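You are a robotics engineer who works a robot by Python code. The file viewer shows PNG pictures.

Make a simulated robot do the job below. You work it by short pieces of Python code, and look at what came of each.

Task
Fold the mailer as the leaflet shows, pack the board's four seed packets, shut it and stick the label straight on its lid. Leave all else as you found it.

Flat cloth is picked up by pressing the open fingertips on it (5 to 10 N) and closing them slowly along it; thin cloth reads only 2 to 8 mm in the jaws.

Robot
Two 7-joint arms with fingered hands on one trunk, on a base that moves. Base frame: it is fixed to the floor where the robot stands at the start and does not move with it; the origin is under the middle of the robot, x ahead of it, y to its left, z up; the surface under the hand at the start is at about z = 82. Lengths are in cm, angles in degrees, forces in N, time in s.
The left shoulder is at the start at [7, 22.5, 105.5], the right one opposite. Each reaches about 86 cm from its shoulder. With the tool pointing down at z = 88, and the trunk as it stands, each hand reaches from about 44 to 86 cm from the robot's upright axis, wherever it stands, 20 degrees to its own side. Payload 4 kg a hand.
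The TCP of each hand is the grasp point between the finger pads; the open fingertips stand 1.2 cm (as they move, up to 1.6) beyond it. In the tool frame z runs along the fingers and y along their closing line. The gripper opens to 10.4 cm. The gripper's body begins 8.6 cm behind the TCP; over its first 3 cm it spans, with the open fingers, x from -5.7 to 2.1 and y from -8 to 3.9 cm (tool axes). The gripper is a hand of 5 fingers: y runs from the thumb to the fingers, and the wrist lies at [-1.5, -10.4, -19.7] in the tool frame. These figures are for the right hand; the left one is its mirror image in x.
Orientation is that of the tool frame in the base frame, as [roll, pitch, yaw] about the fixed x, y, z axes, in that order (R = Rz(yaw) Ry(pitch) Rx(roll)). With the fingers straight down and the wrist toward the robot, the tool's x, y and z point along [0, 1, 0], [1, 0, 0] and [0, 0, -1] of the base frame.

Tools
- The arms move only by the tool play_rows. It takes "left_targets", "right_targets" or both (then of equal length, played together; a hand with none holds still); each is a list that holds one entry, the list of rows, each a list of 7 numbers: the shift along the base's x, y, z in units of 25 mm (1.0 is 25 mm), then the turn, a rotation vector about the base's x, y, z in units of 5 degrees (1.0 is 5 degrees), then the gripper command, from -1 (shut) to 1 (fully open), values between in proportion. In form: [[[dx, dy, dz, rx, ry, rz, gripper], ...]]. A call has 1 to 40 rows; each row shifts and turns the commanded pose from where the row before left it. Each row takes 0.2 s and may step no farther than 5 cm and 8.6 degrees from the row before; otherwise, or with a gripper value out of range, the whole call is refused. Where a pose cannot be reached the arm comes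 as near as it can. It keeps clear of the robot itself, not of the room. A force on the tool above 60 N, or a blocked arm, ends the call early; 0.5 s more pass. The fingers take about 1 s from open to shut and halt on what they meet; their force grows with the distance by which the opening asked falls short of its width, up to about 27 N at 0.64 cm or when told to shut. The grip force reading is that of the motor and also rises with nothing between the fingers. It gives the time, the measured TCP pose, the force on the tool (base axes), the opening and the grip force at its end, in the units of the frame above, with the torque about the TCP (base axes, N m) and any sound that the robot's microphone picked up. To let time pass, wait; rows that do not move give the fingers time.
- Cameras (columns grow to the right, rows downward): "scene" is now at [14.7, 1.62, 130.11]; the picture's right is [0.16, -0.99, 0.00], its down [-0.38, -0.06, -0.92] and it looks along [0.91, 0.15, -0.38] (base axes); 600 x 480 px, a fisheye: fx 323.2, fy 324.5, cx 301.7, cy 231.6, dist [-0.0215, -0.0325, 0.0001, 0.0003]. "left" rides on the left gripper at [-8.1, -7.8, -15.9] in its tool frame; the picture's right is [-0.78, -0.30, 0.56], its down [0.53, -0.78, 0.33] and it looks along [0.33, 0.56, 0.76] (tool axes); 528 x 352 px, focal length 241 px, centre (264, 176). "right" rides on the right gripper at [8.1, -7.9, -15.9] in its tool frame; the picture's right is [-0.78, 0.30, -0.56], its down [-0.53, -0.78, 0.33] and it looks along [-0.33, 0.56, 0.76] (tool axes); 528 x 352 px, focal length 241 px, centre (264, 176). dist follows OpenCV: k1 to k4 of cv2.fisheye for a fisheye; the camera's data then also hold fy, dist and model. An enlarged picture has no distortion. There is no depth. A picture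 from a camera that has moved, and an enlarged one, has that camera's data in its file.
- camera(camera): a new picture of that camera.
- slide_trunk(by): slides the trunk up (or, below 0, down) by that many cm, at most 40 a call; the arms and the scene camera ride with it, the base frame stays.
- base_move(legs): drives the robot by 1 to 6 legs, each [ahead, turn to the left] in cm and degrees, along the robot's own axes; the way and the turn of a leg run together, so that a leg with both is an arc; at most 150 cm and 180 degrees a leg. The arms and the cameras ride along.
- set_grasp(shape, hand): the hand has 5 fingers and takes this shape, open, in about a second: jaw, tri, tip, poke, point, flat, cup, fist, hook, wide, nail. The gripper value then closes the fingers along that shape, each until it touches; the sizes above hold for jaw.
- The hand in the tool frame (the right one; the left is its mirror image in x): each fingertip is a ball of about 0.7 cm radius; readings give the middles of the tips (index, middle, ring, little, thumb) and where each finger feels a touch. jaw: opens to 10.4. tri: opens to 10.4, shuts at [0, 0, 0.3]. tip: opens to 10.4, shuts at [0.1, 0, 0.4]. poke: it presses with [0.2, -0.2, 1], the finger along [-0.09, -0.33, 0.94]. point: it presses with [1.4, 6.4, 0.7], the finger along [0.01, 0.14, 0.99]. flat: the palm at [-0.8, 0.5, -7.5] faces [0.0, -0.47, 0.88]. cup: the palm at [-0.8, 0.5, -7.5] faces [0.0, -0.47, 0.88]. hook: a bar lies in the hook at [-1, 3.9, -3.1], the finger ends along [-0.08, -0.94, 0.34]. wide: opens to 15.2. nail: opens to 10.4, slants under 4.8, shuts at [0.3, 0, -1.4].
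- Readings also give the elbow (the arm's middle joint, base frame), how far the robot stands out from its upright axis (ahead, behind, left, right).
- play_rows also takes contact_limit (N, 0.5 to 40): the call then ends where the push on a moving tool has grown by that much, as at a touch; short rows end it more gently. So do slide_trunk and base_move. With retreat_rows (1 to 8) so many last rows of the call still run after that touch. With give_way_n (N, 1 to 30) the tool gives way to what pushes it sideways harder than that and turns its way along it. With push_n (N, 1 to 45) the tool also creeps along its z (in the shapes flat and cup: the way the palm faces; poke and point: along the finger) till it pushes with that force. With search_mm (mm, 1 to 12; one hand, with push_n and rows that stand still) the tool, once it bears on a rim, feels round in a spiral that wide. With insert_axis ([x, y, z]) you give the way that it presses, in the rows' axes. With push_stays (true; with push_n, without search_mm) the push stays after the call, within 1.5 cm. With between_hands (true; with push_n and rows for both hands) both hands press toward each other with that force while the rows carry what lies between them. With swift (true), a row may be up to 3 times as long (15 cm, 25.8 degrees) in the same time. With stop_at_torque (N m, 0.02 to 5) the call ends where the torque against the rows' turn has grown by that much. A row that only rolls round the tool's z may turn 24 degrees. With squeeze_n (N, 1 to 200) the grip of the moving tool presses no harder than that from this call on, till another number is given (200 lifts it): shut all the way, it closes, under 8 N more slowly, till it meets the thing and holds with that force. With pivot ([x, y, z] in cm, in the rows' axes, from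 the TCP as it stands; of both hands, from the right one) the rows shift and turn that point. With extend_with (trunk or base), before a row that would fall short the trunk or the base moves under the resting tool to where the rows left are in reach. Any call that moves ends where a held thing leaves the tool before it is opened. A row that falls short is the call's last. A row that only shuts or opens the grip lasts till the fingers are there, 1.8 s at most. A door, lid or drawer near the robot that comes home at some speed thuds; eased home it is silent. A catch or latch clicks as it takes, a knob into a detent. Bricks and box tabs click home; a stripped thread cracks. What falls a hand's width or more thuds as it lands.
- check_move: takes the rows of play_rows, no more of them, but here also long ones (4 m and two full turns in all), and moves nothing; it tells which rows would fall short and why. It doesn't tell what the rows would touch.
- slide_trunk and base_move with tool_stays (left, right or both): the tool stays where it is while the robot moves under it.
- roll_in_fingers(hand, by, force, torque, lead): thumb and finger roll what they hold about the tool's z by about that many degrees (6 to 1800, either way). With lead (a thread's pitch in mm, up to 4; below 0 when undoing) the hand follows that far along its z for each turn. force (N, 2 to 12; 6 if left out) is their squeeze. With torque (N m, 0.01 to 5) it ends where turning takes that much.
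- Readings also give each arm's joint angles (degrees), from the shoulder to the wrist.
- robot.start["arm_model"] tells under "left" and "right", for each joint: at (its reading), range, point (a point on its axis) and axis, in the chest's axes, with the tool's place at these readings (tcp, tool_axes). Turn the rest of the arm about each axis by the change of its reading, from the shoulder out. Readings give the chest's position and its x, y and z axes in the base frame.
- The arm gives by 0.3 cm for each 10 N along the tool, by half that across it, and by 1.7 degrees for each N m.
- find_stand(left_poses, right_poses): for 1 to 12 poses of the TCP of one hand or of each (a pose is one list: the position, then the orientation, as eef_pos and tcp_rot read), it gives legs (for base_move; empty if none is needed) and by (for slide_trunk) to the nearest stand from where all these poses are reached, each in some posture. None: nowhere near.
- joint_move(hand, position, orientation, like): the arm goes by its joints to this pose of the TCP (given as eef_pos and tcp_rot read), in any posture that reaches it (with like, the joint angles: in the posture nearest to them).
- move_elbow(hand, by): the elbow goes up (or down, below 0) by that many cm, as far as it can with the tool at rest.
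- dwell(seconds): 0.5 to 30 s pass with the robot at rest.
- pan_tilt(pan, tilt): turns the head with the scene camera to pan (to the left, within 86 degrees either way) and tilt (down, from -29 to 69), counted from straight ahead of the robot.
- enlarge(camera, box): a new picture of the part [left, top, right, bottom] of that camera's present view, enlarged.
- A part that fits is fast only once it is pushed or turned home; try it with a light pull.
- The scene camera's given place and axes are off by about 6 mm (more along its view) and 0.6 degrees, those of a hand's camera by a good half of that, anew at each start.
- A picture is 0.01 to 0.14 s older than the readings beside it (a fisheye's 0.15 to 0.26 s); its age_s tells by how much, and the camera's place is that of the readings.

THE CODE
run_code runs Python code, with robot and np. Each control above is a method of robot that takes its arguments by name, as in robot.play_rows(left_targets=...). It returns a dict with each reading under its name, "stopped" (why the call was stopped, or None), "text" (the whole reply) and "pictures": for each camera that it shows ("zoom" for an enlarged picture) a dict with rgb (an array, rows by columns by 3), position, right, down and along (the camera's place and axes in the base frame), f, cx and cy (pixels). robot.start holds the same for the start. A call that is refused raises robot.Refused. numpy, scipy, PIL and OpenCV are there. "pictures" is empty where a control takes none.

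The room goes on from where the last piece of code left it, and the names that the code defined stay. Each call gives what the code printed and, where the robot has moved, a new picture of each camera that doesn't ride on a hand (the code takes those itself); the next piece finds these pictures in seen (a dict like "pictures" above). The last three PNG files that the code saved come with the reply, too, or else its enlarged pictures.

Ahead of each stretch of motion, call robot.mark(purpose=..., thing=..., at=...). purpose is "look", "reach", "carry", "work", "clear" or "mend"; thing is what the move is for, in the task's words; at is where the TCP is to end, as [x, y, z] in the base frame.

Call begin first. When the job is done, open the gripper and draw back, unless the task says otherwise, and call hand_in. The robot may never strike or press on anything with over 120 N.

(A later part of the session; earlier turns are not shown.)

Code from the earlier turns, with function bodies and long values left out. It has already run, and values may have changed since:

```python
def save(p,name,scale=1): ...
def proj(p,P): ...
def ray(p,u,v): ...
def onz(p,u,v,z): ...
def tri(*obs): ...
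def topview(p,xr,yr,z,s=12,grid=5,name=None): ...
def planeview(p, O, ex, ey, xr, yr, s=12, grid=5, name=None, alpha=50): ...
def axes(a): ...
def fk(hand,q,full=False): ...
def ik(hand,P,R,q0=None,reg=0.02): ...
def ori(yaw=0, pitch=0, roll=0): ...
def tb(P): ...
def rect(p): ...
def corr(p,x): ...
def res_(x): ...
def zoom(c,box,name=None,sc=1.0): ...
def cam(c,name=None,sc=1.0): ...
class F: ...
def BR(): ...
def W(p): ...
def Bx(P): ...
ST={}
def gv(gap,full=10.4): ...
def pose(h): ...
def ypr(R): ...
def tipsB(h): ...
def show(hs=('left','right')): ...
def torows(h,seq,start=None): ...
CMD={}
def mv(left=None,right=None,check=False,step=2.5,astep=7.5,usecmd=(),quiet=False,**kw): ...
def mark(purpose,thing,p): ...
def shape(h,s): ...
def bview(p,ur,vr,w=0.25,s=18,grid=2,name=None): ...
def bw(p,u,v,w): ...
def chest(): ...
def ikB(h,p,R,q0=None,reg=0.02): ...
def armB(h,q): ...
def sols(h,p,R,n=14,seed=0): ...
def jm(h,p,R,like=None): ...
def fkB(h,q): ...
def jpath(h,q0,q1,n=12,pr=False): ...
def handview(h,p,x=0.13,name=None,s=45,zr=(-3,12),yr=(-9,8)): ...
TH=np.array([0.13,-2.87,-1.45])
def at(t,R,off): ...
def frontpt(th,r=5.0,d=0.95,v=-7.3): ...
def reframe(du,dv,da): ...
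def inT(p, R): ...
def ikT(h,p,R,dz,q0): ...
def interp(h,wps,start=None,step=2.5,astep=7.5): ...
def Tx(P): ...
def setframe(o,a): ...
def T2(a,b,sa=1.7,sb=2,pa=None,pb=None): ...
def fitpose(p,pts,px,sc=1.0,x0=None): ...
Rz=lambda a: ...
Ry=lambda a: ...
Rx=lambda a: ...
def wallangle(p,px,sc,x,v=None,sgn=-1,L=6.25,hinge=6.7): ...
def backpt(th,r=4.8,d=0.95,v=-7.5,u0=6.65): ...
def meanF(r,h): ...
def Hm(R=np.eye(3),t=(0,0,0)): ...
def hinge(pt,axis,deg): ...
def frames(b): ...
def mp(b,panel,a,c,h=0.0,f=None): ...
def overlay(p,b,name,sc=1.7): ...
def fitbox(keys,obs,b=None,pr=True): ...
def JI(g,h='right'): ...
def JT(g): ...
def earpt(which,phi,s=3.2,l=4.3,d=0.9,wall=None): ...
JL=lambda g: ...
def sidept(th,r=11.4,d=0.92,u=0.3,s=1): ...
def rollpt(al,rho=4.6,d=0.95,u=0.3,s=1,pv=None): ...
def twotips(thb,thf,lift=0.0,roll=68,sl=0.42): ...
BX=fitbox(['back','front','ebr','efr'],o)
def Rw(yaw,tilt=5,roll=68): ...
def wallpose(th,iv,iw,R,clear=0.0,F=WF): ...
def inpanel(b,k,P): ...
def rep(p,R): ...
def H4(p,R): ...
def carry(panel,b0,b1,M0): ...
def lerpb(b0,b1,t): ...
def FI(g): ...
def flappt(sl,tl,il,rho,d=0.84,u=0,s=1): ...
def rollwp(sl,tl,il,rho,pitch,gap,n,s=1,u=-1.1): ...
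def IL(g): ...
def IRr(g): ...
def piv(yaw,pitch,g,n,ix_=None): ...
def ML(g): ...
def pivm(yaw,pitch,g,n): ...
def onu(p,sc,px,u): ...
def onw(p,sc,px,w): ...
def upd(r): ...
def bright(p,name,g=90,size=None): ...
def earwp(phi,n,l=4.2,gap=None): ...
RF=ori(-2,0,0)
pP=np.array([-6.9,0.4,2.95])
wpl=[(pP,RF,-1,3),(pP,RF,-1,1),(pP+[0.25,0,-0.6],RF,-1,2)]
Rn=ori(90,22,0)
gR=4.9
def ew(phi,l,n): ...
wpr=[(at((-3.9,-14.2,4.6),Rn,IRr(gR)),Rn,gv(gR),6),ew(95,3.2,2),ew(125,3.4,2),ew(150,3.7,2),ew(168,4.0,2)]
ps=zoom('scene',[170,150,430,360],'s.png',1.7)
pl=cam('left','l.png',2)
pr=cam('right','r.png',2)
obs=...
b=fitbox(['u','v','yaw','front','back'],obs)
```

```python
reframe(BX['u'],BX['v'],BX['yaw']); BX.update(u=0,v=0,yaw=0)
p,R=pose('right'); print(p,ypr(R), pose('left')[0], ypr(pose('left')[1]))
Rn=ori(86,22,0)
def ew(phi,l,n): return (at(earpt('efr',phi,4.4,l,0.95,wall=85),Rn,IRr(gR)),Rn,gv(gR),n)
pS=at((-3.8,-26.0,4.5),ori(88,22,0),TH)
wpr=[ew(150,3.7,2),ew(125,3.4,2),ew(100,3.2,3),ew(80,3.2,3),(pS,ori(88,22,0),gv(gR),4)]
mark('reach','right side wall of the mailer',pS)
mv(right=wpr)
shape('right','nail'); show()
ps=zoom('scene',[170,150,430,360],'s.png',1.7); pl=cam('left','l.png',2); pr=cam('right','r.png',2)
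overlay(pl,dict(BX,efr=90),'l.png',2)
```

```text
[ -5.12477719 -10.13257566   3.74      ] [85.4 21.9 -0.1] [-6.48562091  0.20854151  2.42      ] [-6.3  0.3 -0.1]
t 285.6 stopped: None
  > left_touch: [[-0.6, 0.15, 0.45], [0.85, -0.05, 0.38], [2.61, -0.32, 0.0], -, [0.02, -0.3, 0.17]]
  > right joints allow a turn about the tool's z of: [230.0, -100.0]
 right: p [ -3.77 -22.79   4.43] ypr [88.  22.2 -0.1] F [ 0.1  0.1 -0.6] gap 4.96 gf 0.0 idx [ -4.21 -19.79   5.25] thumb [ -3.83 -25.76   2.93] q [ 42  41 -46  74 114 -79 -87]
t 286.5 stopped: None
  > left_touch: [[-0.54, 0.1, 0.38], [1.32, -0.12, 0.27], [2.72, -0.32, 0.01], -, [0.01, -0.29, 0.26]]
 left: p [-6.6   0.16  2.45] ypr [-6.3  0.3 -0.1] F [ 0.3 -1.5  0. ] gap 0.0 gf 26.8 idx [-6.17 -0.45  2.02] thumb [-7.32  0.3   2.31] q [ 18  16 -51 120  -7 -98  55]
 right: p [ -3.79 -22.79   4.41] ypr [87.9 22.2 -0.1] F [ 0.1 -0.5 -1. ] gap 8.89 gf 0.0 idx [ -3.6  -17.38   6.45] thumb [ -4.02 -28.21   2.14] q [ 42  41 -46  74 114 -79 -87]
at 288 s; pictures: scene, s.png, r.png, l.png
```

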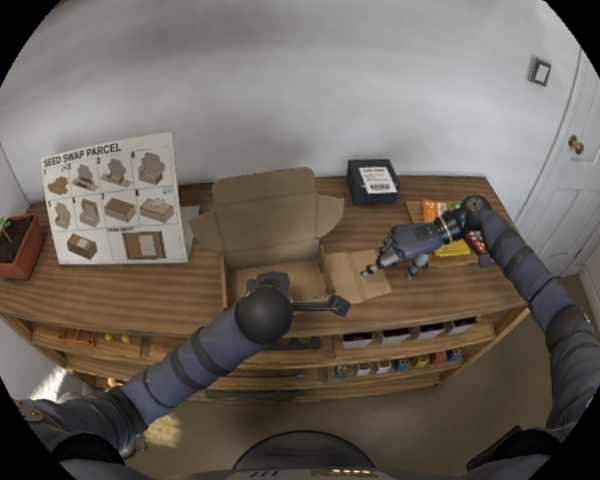

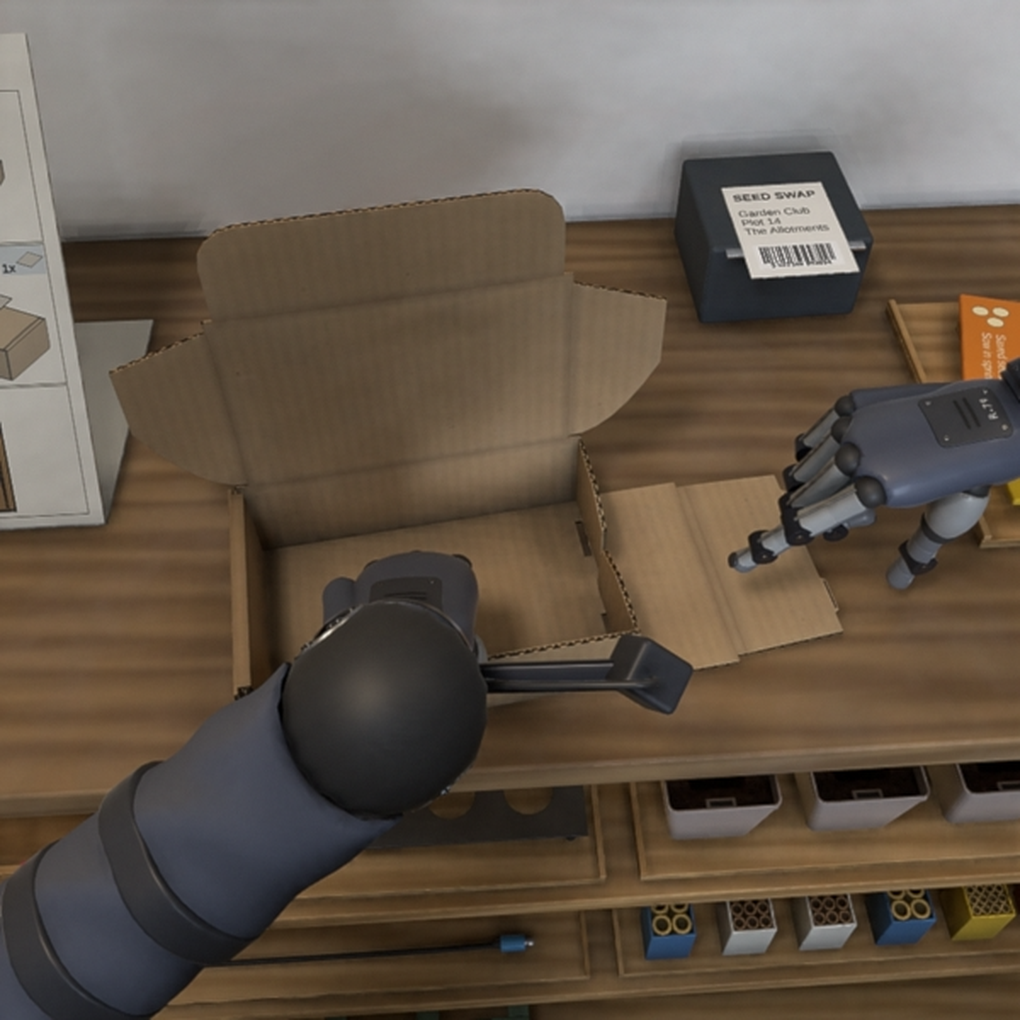

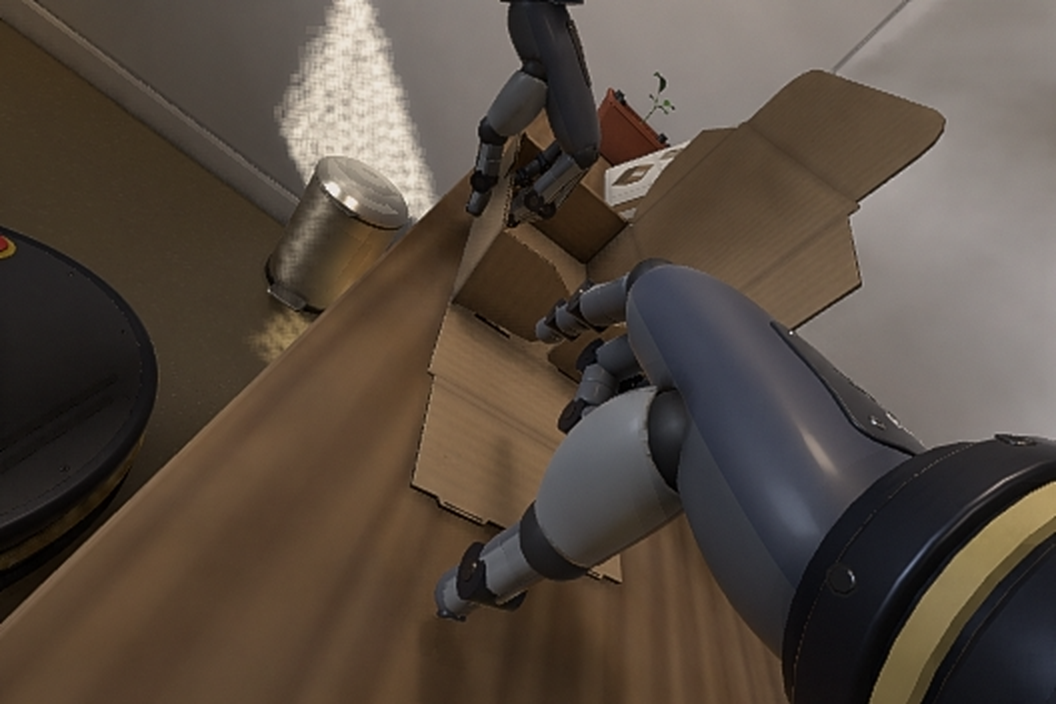

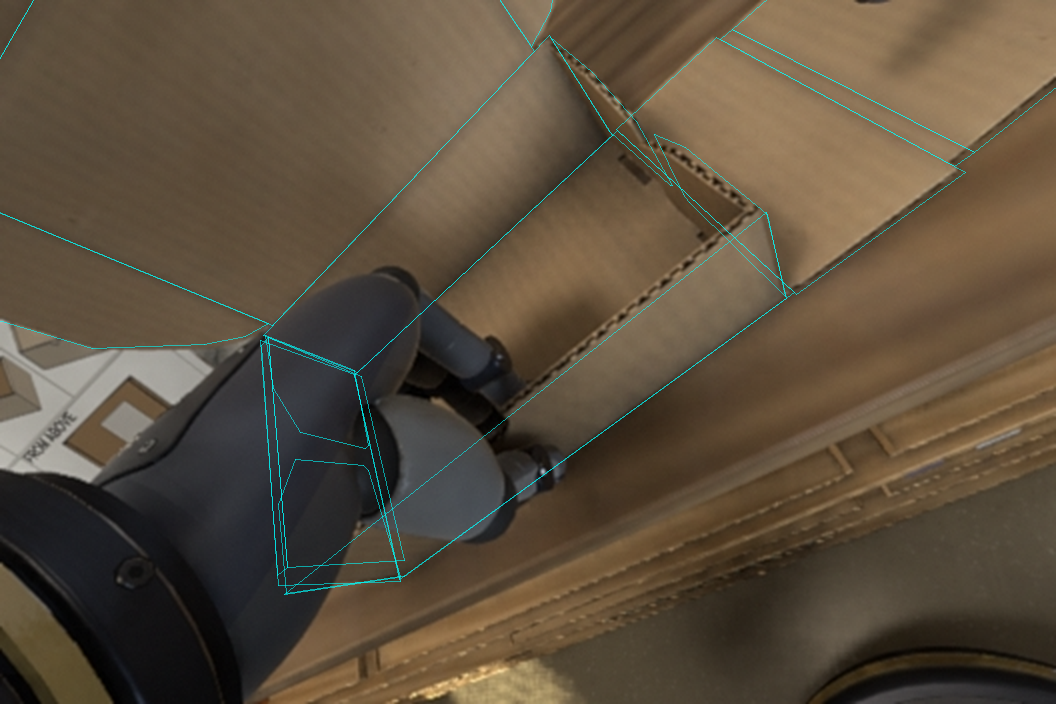

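```python
BX.update(efr=96,front=88.5)
pL0,RL0=pose('left'); print(pL0)
Rn=ori(88,22,0)
wpl=[(pL0+[0.45,0,2.6],ori(-6.3,2,0),-1,4)]
wpr=[(at((-4.2,-25.9,1.25),Rn,TH),Rn,gv(4.5),4)]
mark('reach','right side wall of the mailer',wpr[0][0])
mv(left=wpl,right=wpr)
ps=zoom('scene',[170,150,430,360],'s.png',1.7); pl=cam('left','l.png',2); pr=cam('right','r.png',2)
print(ST['right']['tips'])
```

```text
[-6.59762815  0.15605934  2.45      ]
t 289.2 stopped: None
  > left_touch: [[-0.62, 0.22, 0.41], [0.95, -0.11, 0.29], [2.75, -0.26, -0.11], [4.18, -0.31, -1.32], [0.0, -0.19, 0.31]]
  > left joints allow a turn about the tool's z of: [260.0, -30.0]
  > right joints allow a turn about the tool's z of: [60.0, -100.0]
 left: p [-6.27  0.27  5.13] ypr [-6.2  1.7  0.3] F [-0.1  0.4 -1.7] gap 0.0 gf 27.0 idx [-5.74 -0.4   4.71] thumb [-6.99  0.41  4.97] q [  21   15  -50  122   -7 -102   54]
 right: p [ -3.75 -22.92   1.12] ypr [88.4 21.8  0.1] F [ 0.5 -0.4  0.4] gap 4.66 gf 19.4 idx [ -3.73 -20.66   3.37] thumb [ -3.95 -26.32   1.22] q [ 40  39 -47  70 113 -79 -91]
[[ 0.04  2.93 -1.25]
 [-0.81 -0.35 -4.71]
 [-2.47 -0.66 -5.59]
 [-3.66 -0.81 -6.21]
 [ 0.1  -3.13 -1.36]]
at 289 s; pictures: scene, s.png, l.png, r.png
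```

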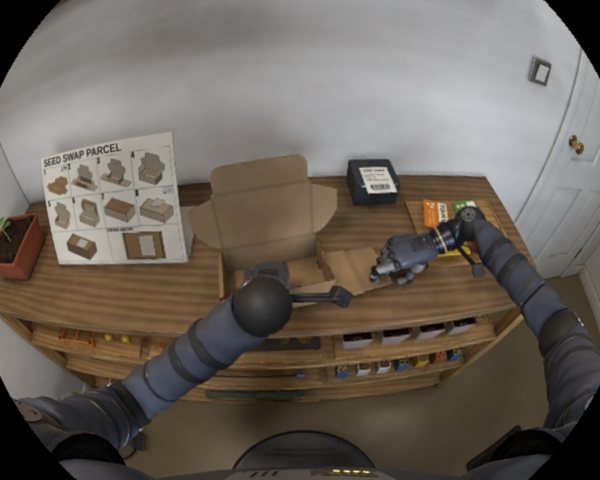

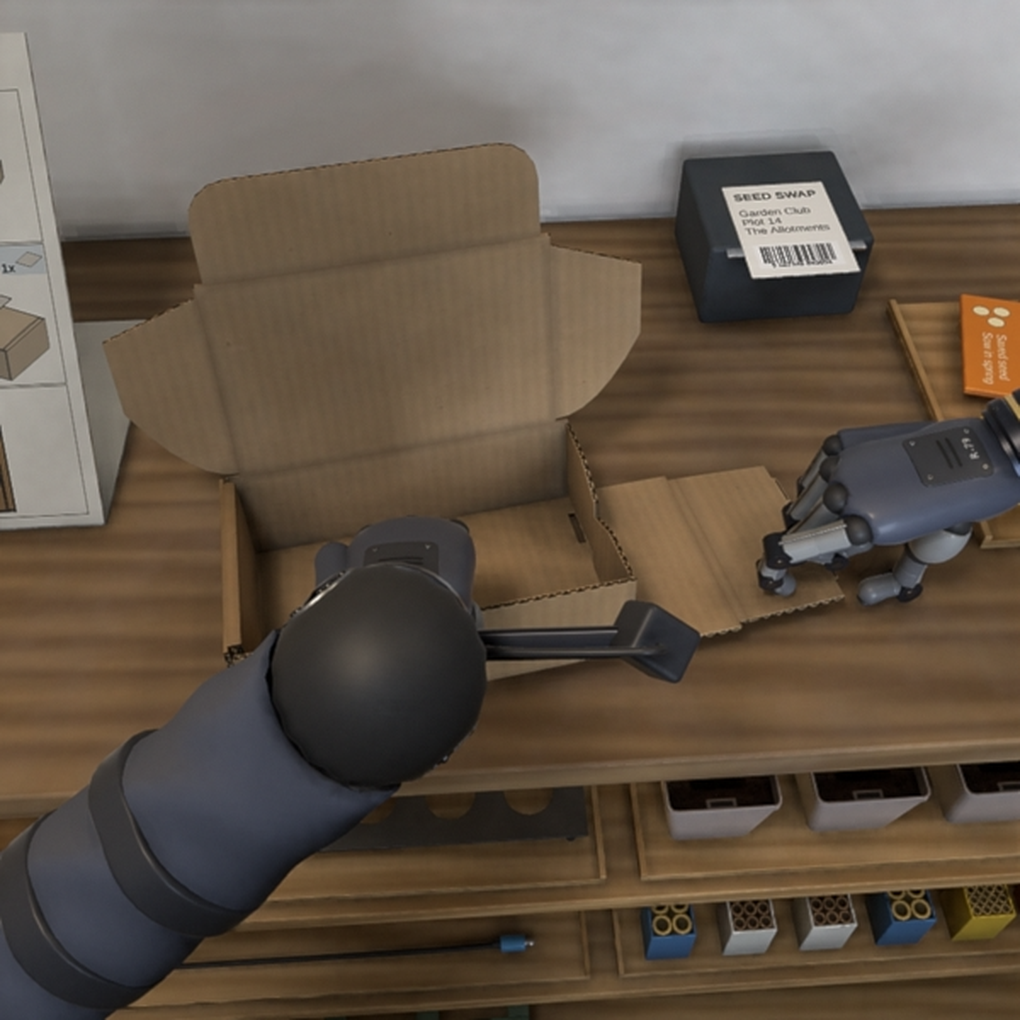

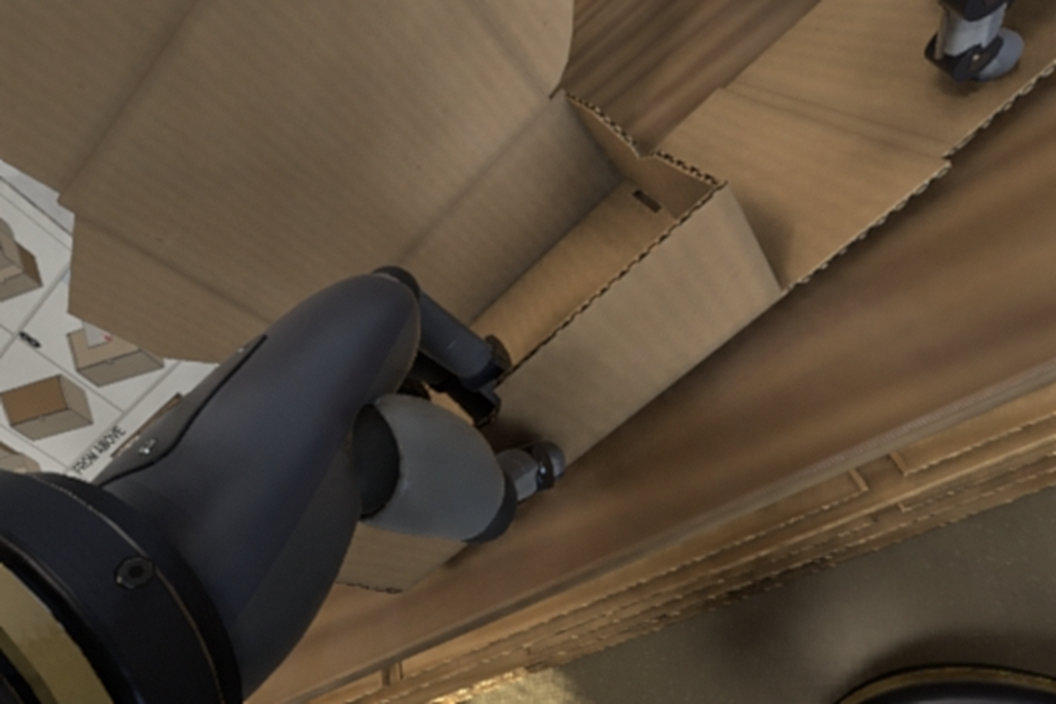

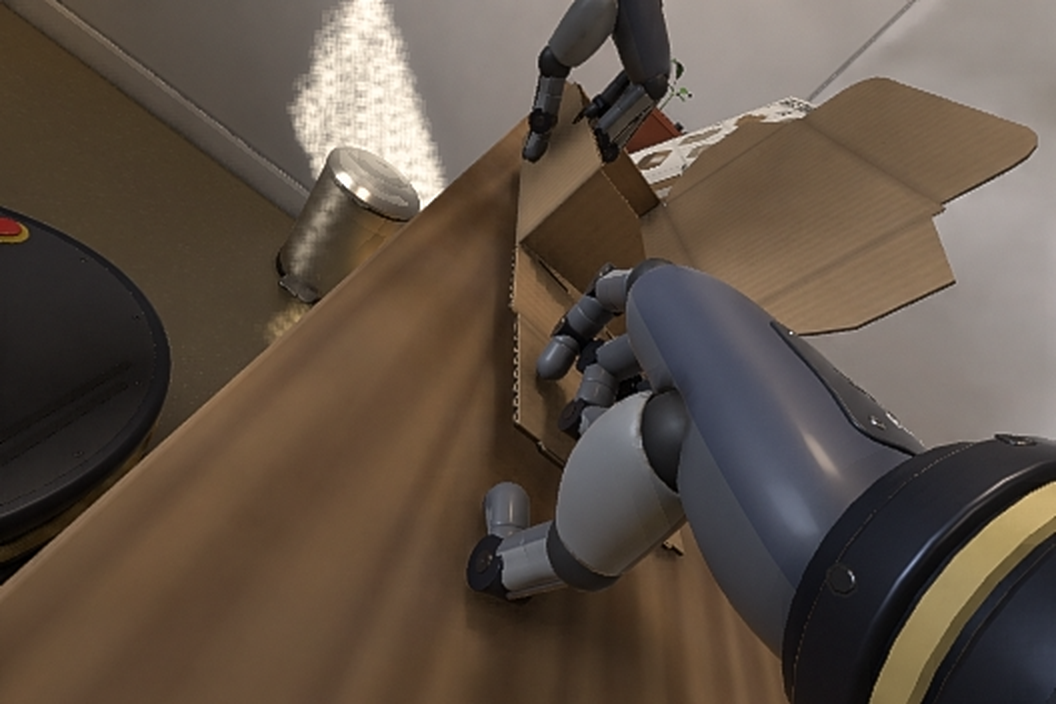

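```python
obs=[(ps,1.7,'sl',(-6.8,17.05),(226,657)),(ps,1.7,'ir',(-6.05,-23.85),(843,597)),(ps,1.7,'ir',(6.05,-23.85),(765,466)),(ps,1.7,'sr',(-6.8,-17.05),(739,629)),(ps,1.7,'sr',(6.8,-17.05),(666,477)),(ps,1.7,'back',(13,-10.45),(568,421)),(ps,1.7,'back',(13,10.45),(230,477)),
(ps,1.7,'dr',(23.35,-15),(641,264)),(ps,1.7,'dl',(23.35,15),(104,343)),(ps,1.7,'front',(-13,-10.45),(637,581)),
(pl,2,'front',(-13,-10.45),(726,183)),(pl,2,'sr',(-6.8,-10.8),(784,290)),(pl,2,'sr',(-6.8,-17.05),(950,167)),(pl,2,'sr',(6.8,-17.05),(719,89)),(pr,2,'sr',(-6.8,-10.8),(516,248)),(pr,2,'sr',(-6.8,-17.05),(510,308)),(pr,2,'ir',(-6.05,-23.85),(515,424)),(pr,2,'ir',(6.05,-23.85),(683,555))]
bt=fitbox(['u','v','w','yaw','pitch','roll','front','back'],obs,dict(BX,pitch=10,w=1.2))
for a in (-6,-4.2,-2,0,6): print(a,np.round(mp(bt,'ir',a,-23.85,-0.14),2))
print(np.round(tipsB('right'),2))
```

```text
{'u': 0.23, 'v': 0.31, 'w': 1.2, 'yaw': 2.23, 'pitch': 10.25, 'roll': 0.3, 'front': 85.97, 'back': 88.53} res cm [0.19 0.11 0.05 0.08 0.1  0.11 0.05 0.05 0.08 0.14 0.2  0.37 0.2  0.04
 0.1  0.12 0.15 0.13]
-6 [ -4.79 -23.75   2.15]
-4.2 [ -3.02 -23.68   1.83]
-2 [ -0.86 -23.6    1.44]
0 [  1.11 -23.52   1.08]
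6 [ 7.010e+00 -2.329e+01  2.000e-02]
[[ -3.73 -20.66   3.37]
 [ -3.   -25.01   5.36]
 [ -1.35 -25.68   6.06]
 [ -0.17 -26.08   6.58]
 [ -3.95 -26.32   1.22]]
at 289 s; pictures: none, as the robot has not moved
```

```python
TH2=np.array([0.1,-3.0,-1.4])
def thw(P,n,R=None): 
    R=Rn if R is None else R
    return (at(P,R,TH2),R,gv(4.5),n)
pl1,Rl1=CMD['left']
wpr=[thw((-4.1,-24.9,1.1),1),thw((-4.0,-22.4,1.1),2),thw((-3.9,-22.3,1.25),1),thw(sidept(10,11.5,0.88,-3.5,-1),3)]
wpl=[(pl1,Rl1,-1,4),(pL0+[0.05,0,0.1],ori(-6.3,0.3,0),-1,3),(pL0+[0.1,0,-0.65],ori(-6.3,0.3,0),-1,2)]
mark('work','right side wall of the mailer',wpr[-1][0])
mv(left=wpl,right=wpr,usecmd=('left',))
ps=zoom('scene',[170,150,430,360],'s.png',1.7); pl=cam('left','l.png',2); pr=cam('right','r.png',2)
```

```text
t 291.5 stopped: None
  > left_touch: [[-0.67, 0.24, 0.44], [1.21, -0.13, 0.25], [2.67, -0.43, -0.06], -, [-0.04, -0.33, 0.19]]
  > right_touch: [-, -, -, -, [-0.41, -4.19, -3.12]]
  > left joints allow a turn about the tool's z of: [260.0, -40.0]
  > right joints allow a turn about the tool's z of: [230.0, -100.0]
 left: p [-6.46  0.03  2.34] ypr [-6.2  0.9 -0.3] F [ 0.8  2.  10.1] gap 0.0 gf 26.8 idx [-5.93 -0.64  1.92] thumb [-7.18  0.17  2.19] q [ 18  15 -50 120  -7 -97  55]
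 right: p [ -3.4  -18.64   0.92] ypr [88.  21.9  0.2] F [ 1.2 -2.2  0. ] gap 4.43 gf 0.1 idx [ -3.45 -16.33   3.37] thumb [ -3.49 -21.94   1.14] q [ 40  36 -48  73 110 -75 -87]
at 291 s; pictures: scene, s.png, l.png, r.png
```

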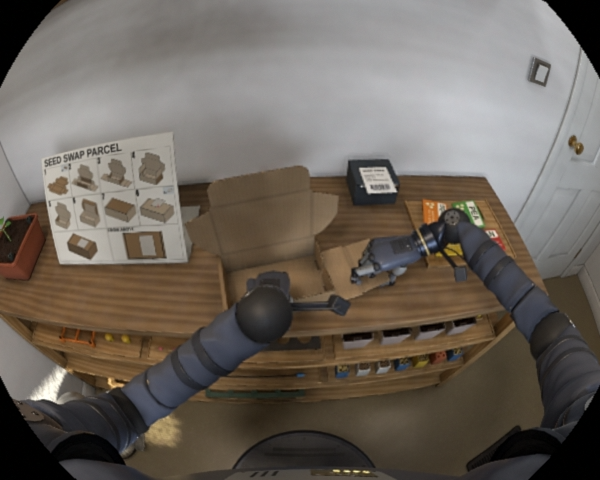

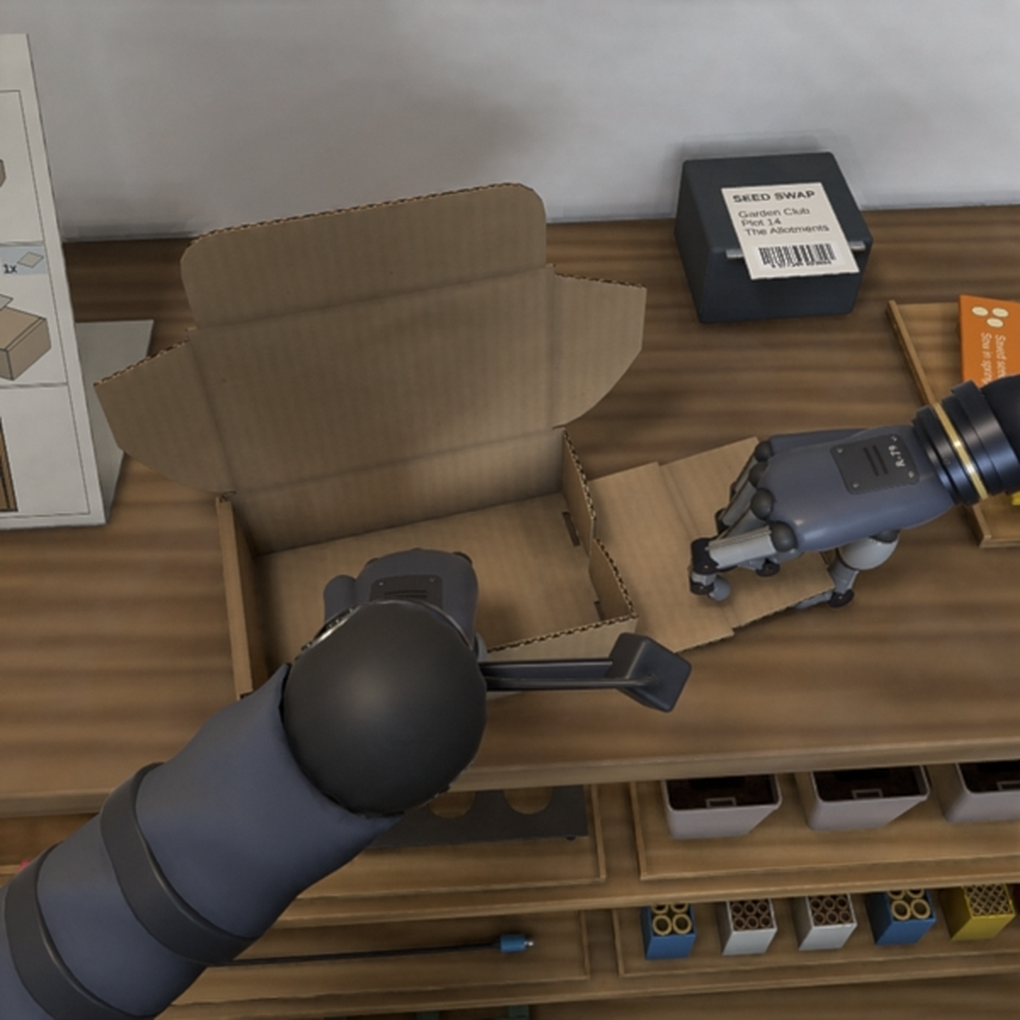

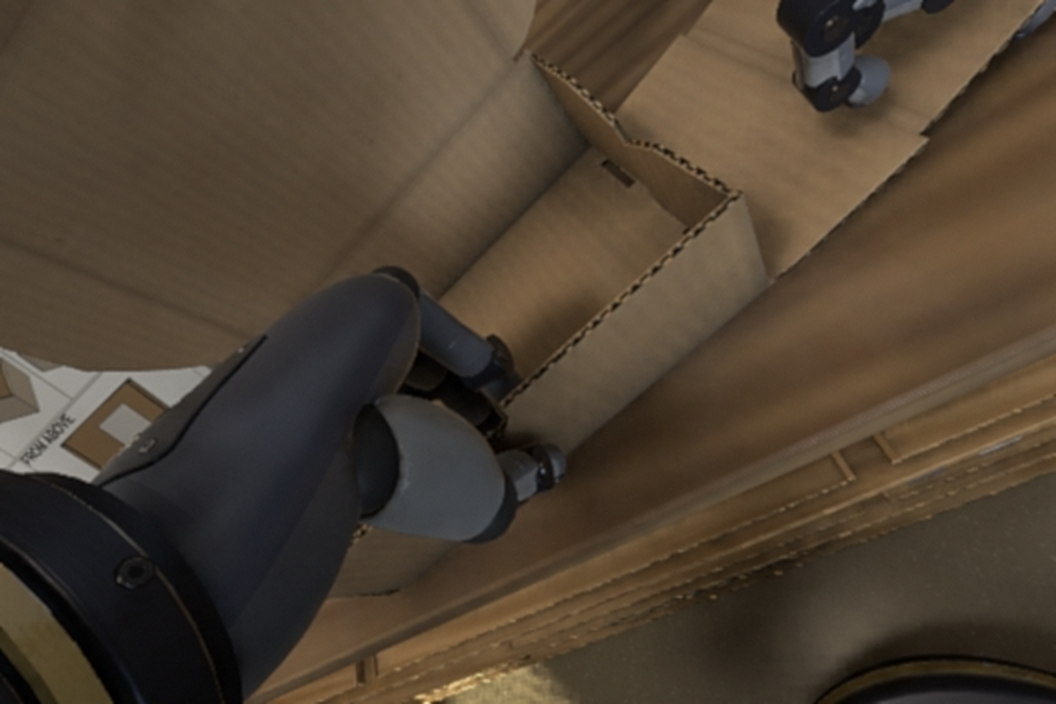

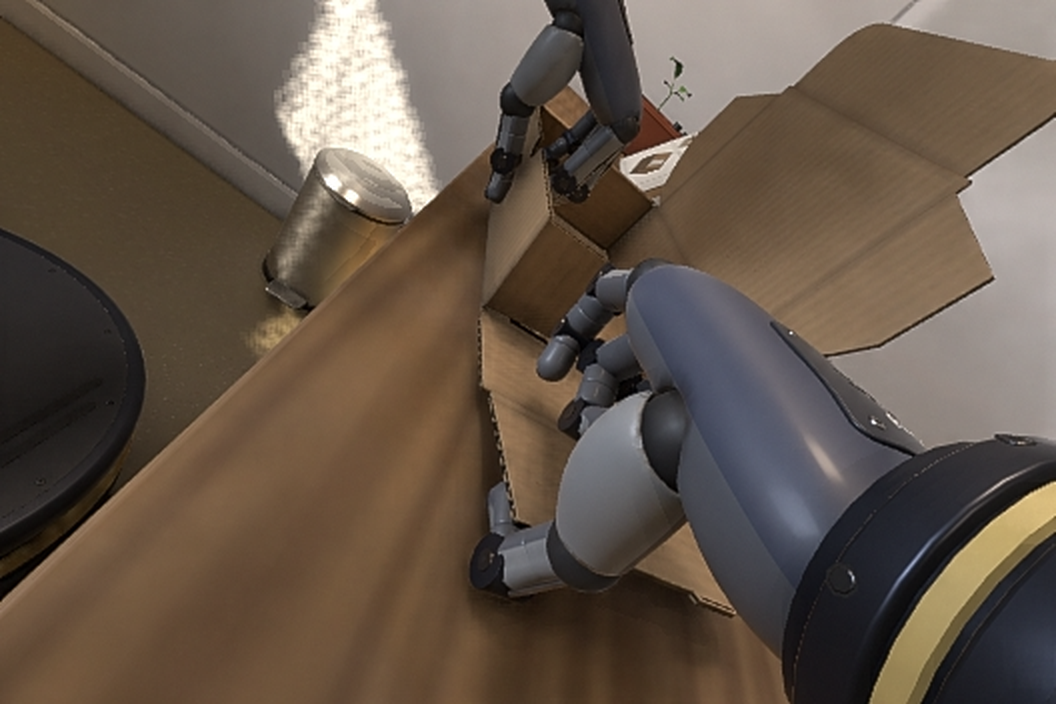

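```python
obs=[(ps,1.7,'sr',(-6.8,-17.05),(733,634)),(ps,1.7,'ir',(6.05,-23.85),(755,437)),(ps,1.7,'sr',(6.8,-17.05),(657,462)),(ps,1.7,'back',(13,-10.45),(565,427)),(ps,1.7,'back',(13,10.45),(226,494)),
(ps,1.7,'dr',(23.35,-15),(646,289)),(ps,1.7,'dl',(23.35,15),(94,384)),(ps,1.7,'front',(-13,-10.45),(636,616)),(ps,1.7,'floor',(6.56,10.0,0.14),(256,555)),(ps,1.7,'floor',(3.5,-10.2,0.14),(571,528)),
(pl,2,'front',(-13,-10.45),(742,193)),(pl,2,'sr',(-6.8,-10.8),(773,281)),(pl,2,'sr',(-6.8,-17.05),(928,139)),(pl,2,'sr',(6.8,-17.05),(683,33)),(pl,2,'floor',(3.5,-10.2,0.14),(618,173)),(pr,2,'sr',(-6.8,-10.8),(481,309)),(pr,2,'sr',(-6.8,-17.05),(481,387)),(pr,2,'ir',(-6.05,-23.85),(514,521)),(pr,2,'ir',(6.05,-23.85),(733,614))]
b=fitbox(['u','v','yaw','front','back','sr','tr'],obs); BX.update(b)
print(inpanel(BX,'ir',tipsB('right')[4]))
overlay(pr,BX,'r.png',2)
```

```text
{'u': 0.3, 'v': 0.42, 'yaw': 3.84, 'front': 85.86, 'back': 88.71, 'sr': 7.68, 'tr': 1.37} res cm [0.12 0.33 0.05 0.05 0.08 0.18 0.1  0.07 0.27 0.15 0.13 0.2  0.25 0.32
 0.03 0.13 0.38 0.13 1.  ]
[ -5.27447427 -22.06939977  -0.63835277]
at 291 s; pictures: r.png
```

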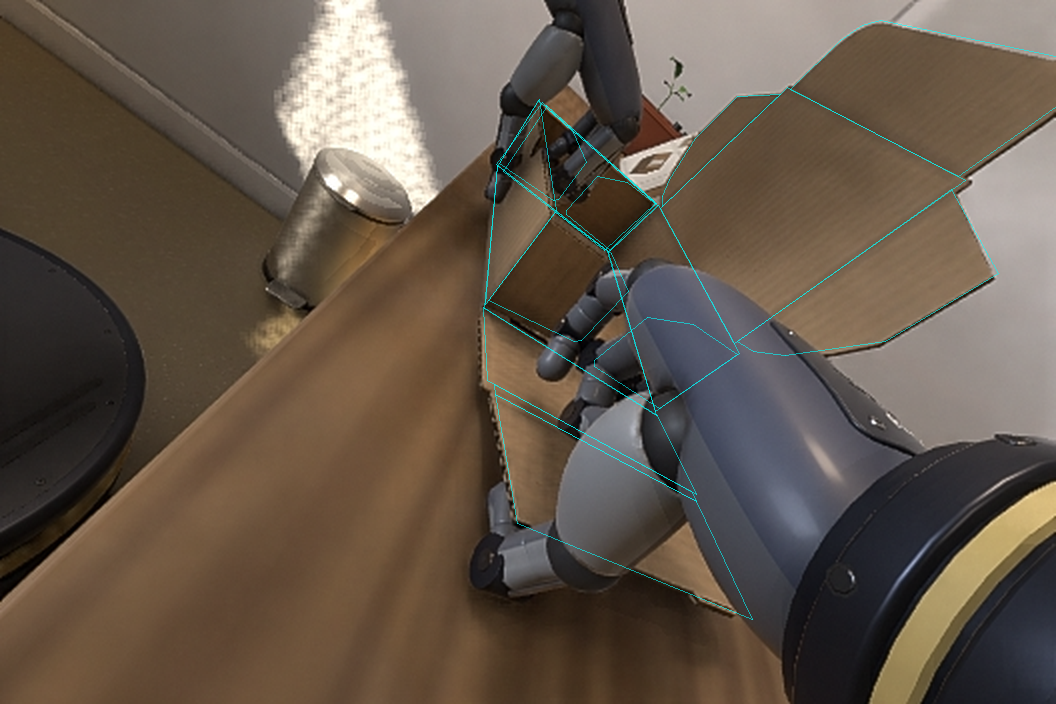

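```python
reframe(BX['u'],BX['v'],BX['yaw']); BX.update(u=0,v=0,yaw=0)
pl1,Rl1=CMD['left']; print(pl1,ypr(Rl1),ypr(pose('right')[1]))
Rn=ori(87,22,0)
wpl=[(pl1+[0.15,0,-0.35],ori(ypr(Rl1)[0],-3.5,0),-1,2)]
wpr=[thw(sidept(11,11.8,0.88,-4.9,-1),2)]+[thw(sidept(a,r,0.88,u,-1),1) for a,r,u in [(17,11.8,-4.5),(25,11.8,-4.1),(34,11.7,-3.7),(43,11.6,-3.2),(52,11.5,-2.7),(61,11.5,-2.2),(70,11.5,-1.7),(78,11.5,-1.3),(85,11.5,-0.9),(90,11.5,-0.6)]]
mv(left=wpl,right=wpr,usecmd=('left',),check=True)
mark('work','right side wall of the mailer',wpr[-1][0])
mv(left=wpl,right=wpr,usecmd=('left',))
ps=zoom('scene',[170,150,430,360],'s.png',1.7); pl=cam('left','l.png',2); pr=cam('right','r.png',2)
overlay(pl,dict(BX,sr=90,tr=0,front=89),'l.png',2)
```

```text
[-6.80035308  0.19387779  1.8       ] [-10.1   0.3   0. ] [84.1 21.9  0.2]
12 rows: every row is in reach
left fingertips at the last pose, as now bent (base frame): [[51.9, 28.4, 83.0], [52.2, 30.2, 83.1], [52.4, 31.7, 83.6], [53.1, 33.1, 84.6], [50.8, 29.3, 83.3]]
right fingertips at the last pose, as now bent (base frame): [[57.0, 21.9, 95.9], [57.2, 17.4, 97.7], [58.7, 16.5, 98.3], [59.8, 16.0, 98.8], [56.1, 16.4, 93.6]]
t 295.0 stopped: None
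  > left_touch: [[-0.87, 0.13, 0.4], [1.05, -0.21, 0.33], [2.59, -0.59, -0.06], -, [-0.07, -0.34, 0.16]]
  > right_touch: [-, -, -, -, [-0.3, -2.67, -0.65]]
  > left joints allow a turn about the tool's z of: [160.0, -30.0]
  > right joints allow a turn about the tool's z of: [210.0, -110.0]
 left: p [-6.73  0.02  2.42] ypr [-10.1  -3.2  -0.4] F [-1.2  2.8 17.7] gap 0.0 gf 26.7 idx [-6.41 -0.76  2.  ] thumb [-7.55 -0.1   2.27] q [ 19  14 -48 118  -3 -99  53]
 right: p [-0.24 -8.74 11.45] ypr [87.  22.2 -0.1] F [-0.1  0.1  0.4] gap 4.55 gf 0.1 idx [-0.27 -6.45 13.91] thumb [ -0.57 -12.21  11.7 ] q [ 52  26 -52  78 107 -73 -69]
at 295 s; pictures: scene, s.png, r.png, l.png
```

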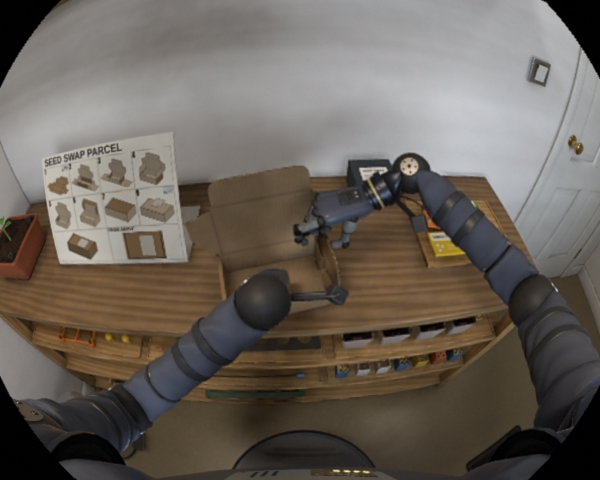

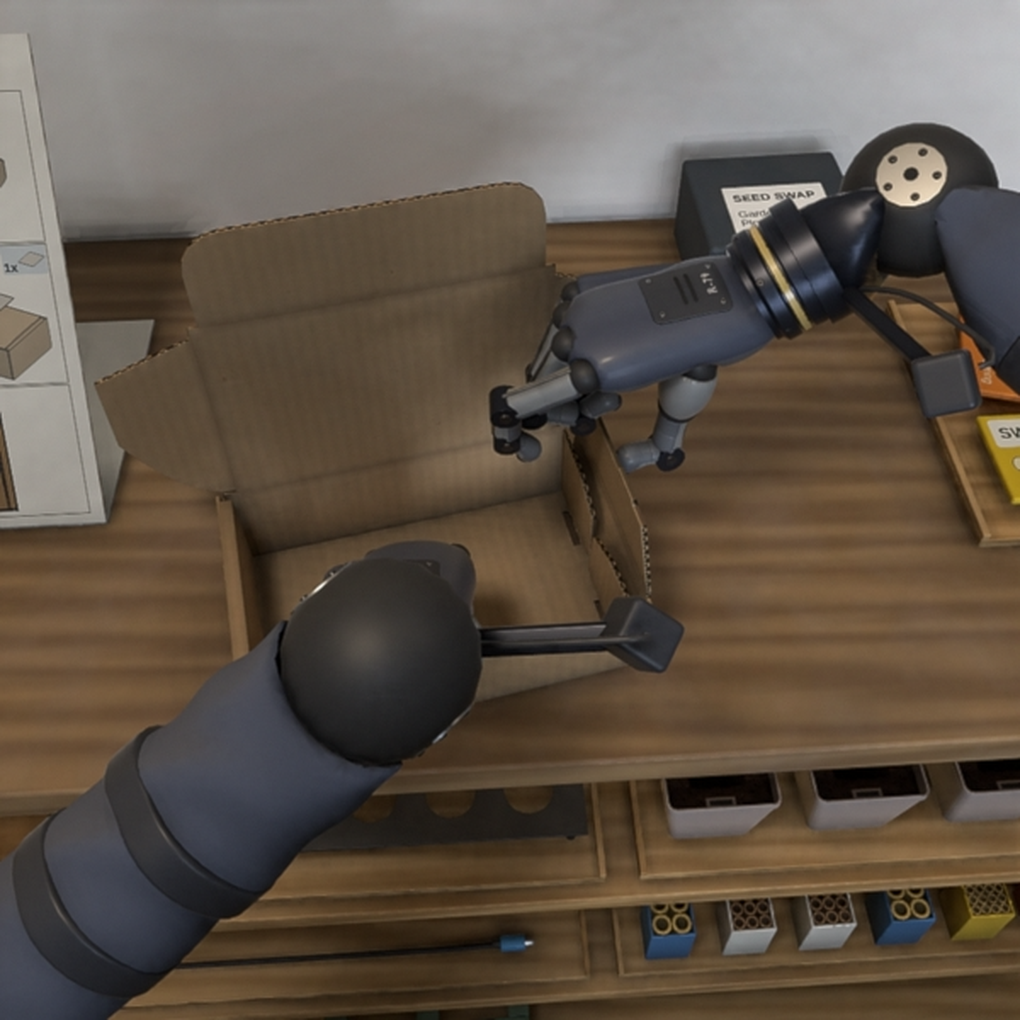

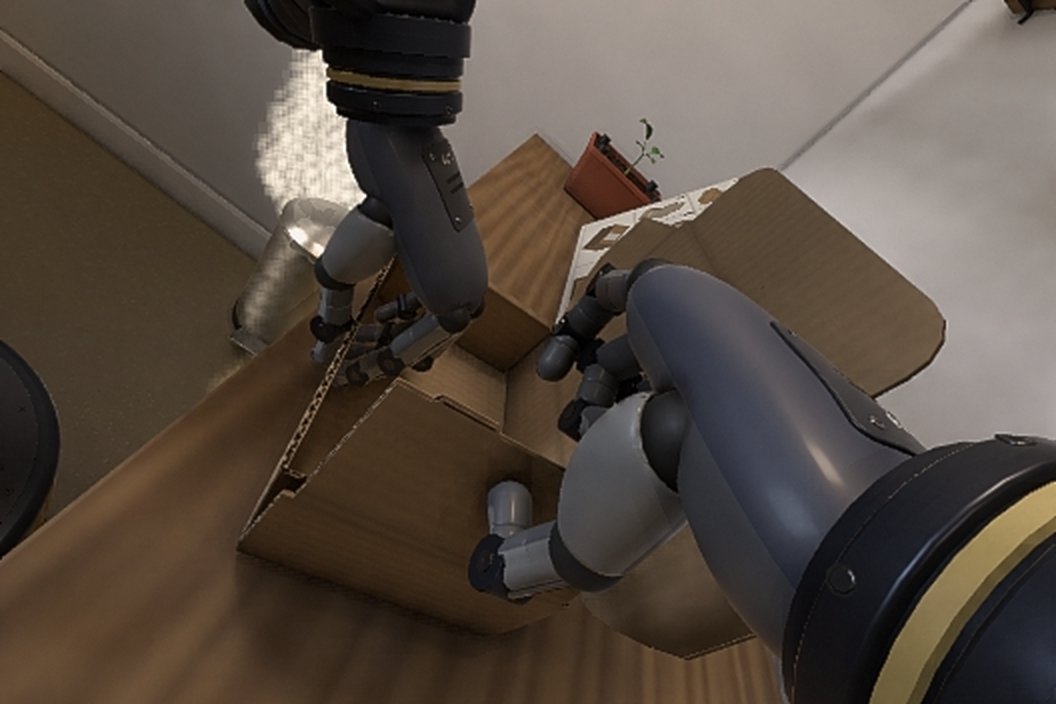

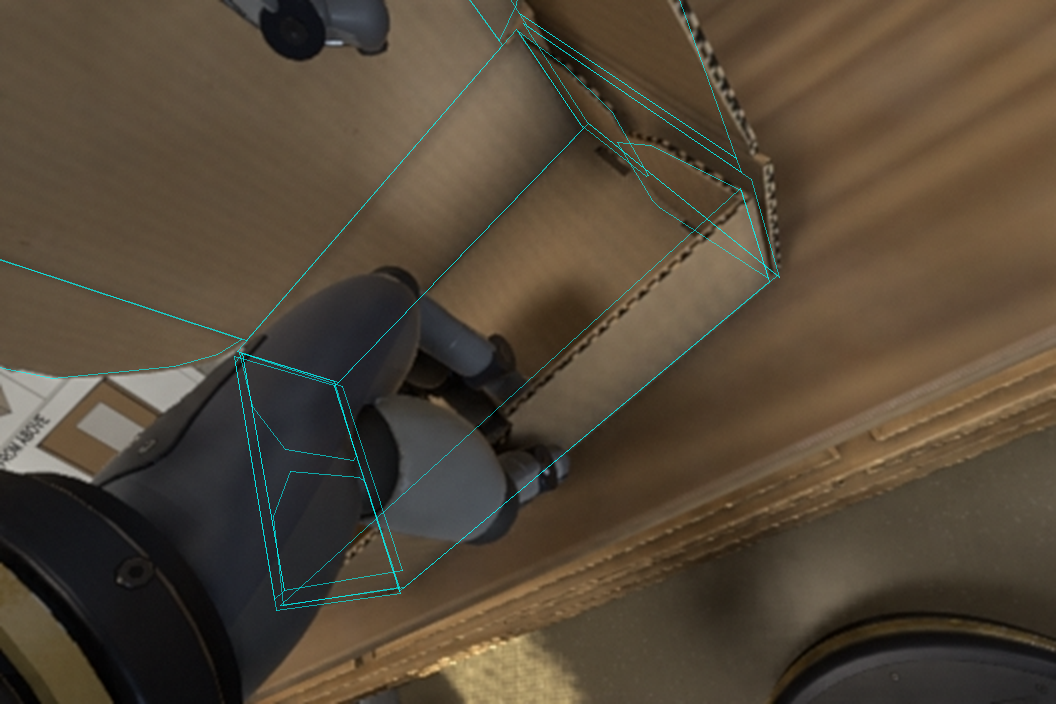

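```python
wpr=[thw(rollpt(al,4.6,0.95,u,-1),1,ori(87,pt,0)) for al,u,pt in [(8,-0.4,22),(22,-0.2,22),(37,0,21),(52,0.2,19),(67,0.4,17),(82,0.5,15),(95,0.5,13),(106,0.5,11)]]
for w in wpr: print(np.round(w[0],2))
mv(right=wpr,check=True)
```

```text
[-0.13 -7.8  11.55]
[ 0.07 -6.66 11.49]
[ 0.27 -5.5  11.05]
[ 0.47 -4.38 10.27]
[ 0.67 -3.46  9.22]
[ 0.77 -2.81  7.96]
[ 0.77 -2.51  6.76]
[ 0.77 -2.45  5.69]
8 rows: every row is in reach
right fingertips at the last pose, as now bent (base frame): [[58.9, 28.4, 89.6], [59.2, 24.3, 92.2], [60.7, 23.6, 92.9], [61.8, 23.2, 93.5], [57.8, 22.5, 88.6]]
at 295 s; pictures: scene
```

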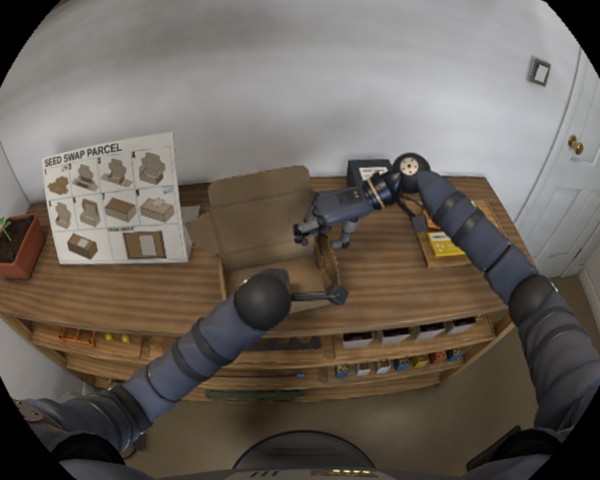

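```python
mark('work','right inner wall of the mailer',wpr[-1][0])
mv(right=wpr)
ps=zoom('scene',[170,150,430,360],'s.png',1.7); pl=cam('left','l.png',2); pr=cam('right','r.png',2)
```

```text
t 297.1 stopped: None
  > left_touch: [[-0.85, 0.14, 0.41], [1.08, -0.17, 0.43], [2.62, -0.54, -0.11], -, [-0.06, -0.31, 0.29]]
  > right_touch: [-, -, -, -, [-0.1, -5.43, -1.39]]
  > right joints allow a turn about the tool's z of: [150.0, -110.0]
 right: p [ 0.87 -2.34  5.8 ] ypr [87.2 10.8 -0.4] F [-0.   0.1  3.1] gap 4.55 gf 0.2 idx [0.85 0.39 7.76] thumb [ 0.55 -5.7   6.73] q [ 54  17 -61  74  94 -68 -62]
at 297 s; pictures: scene, s.png, l.png, r.png
```

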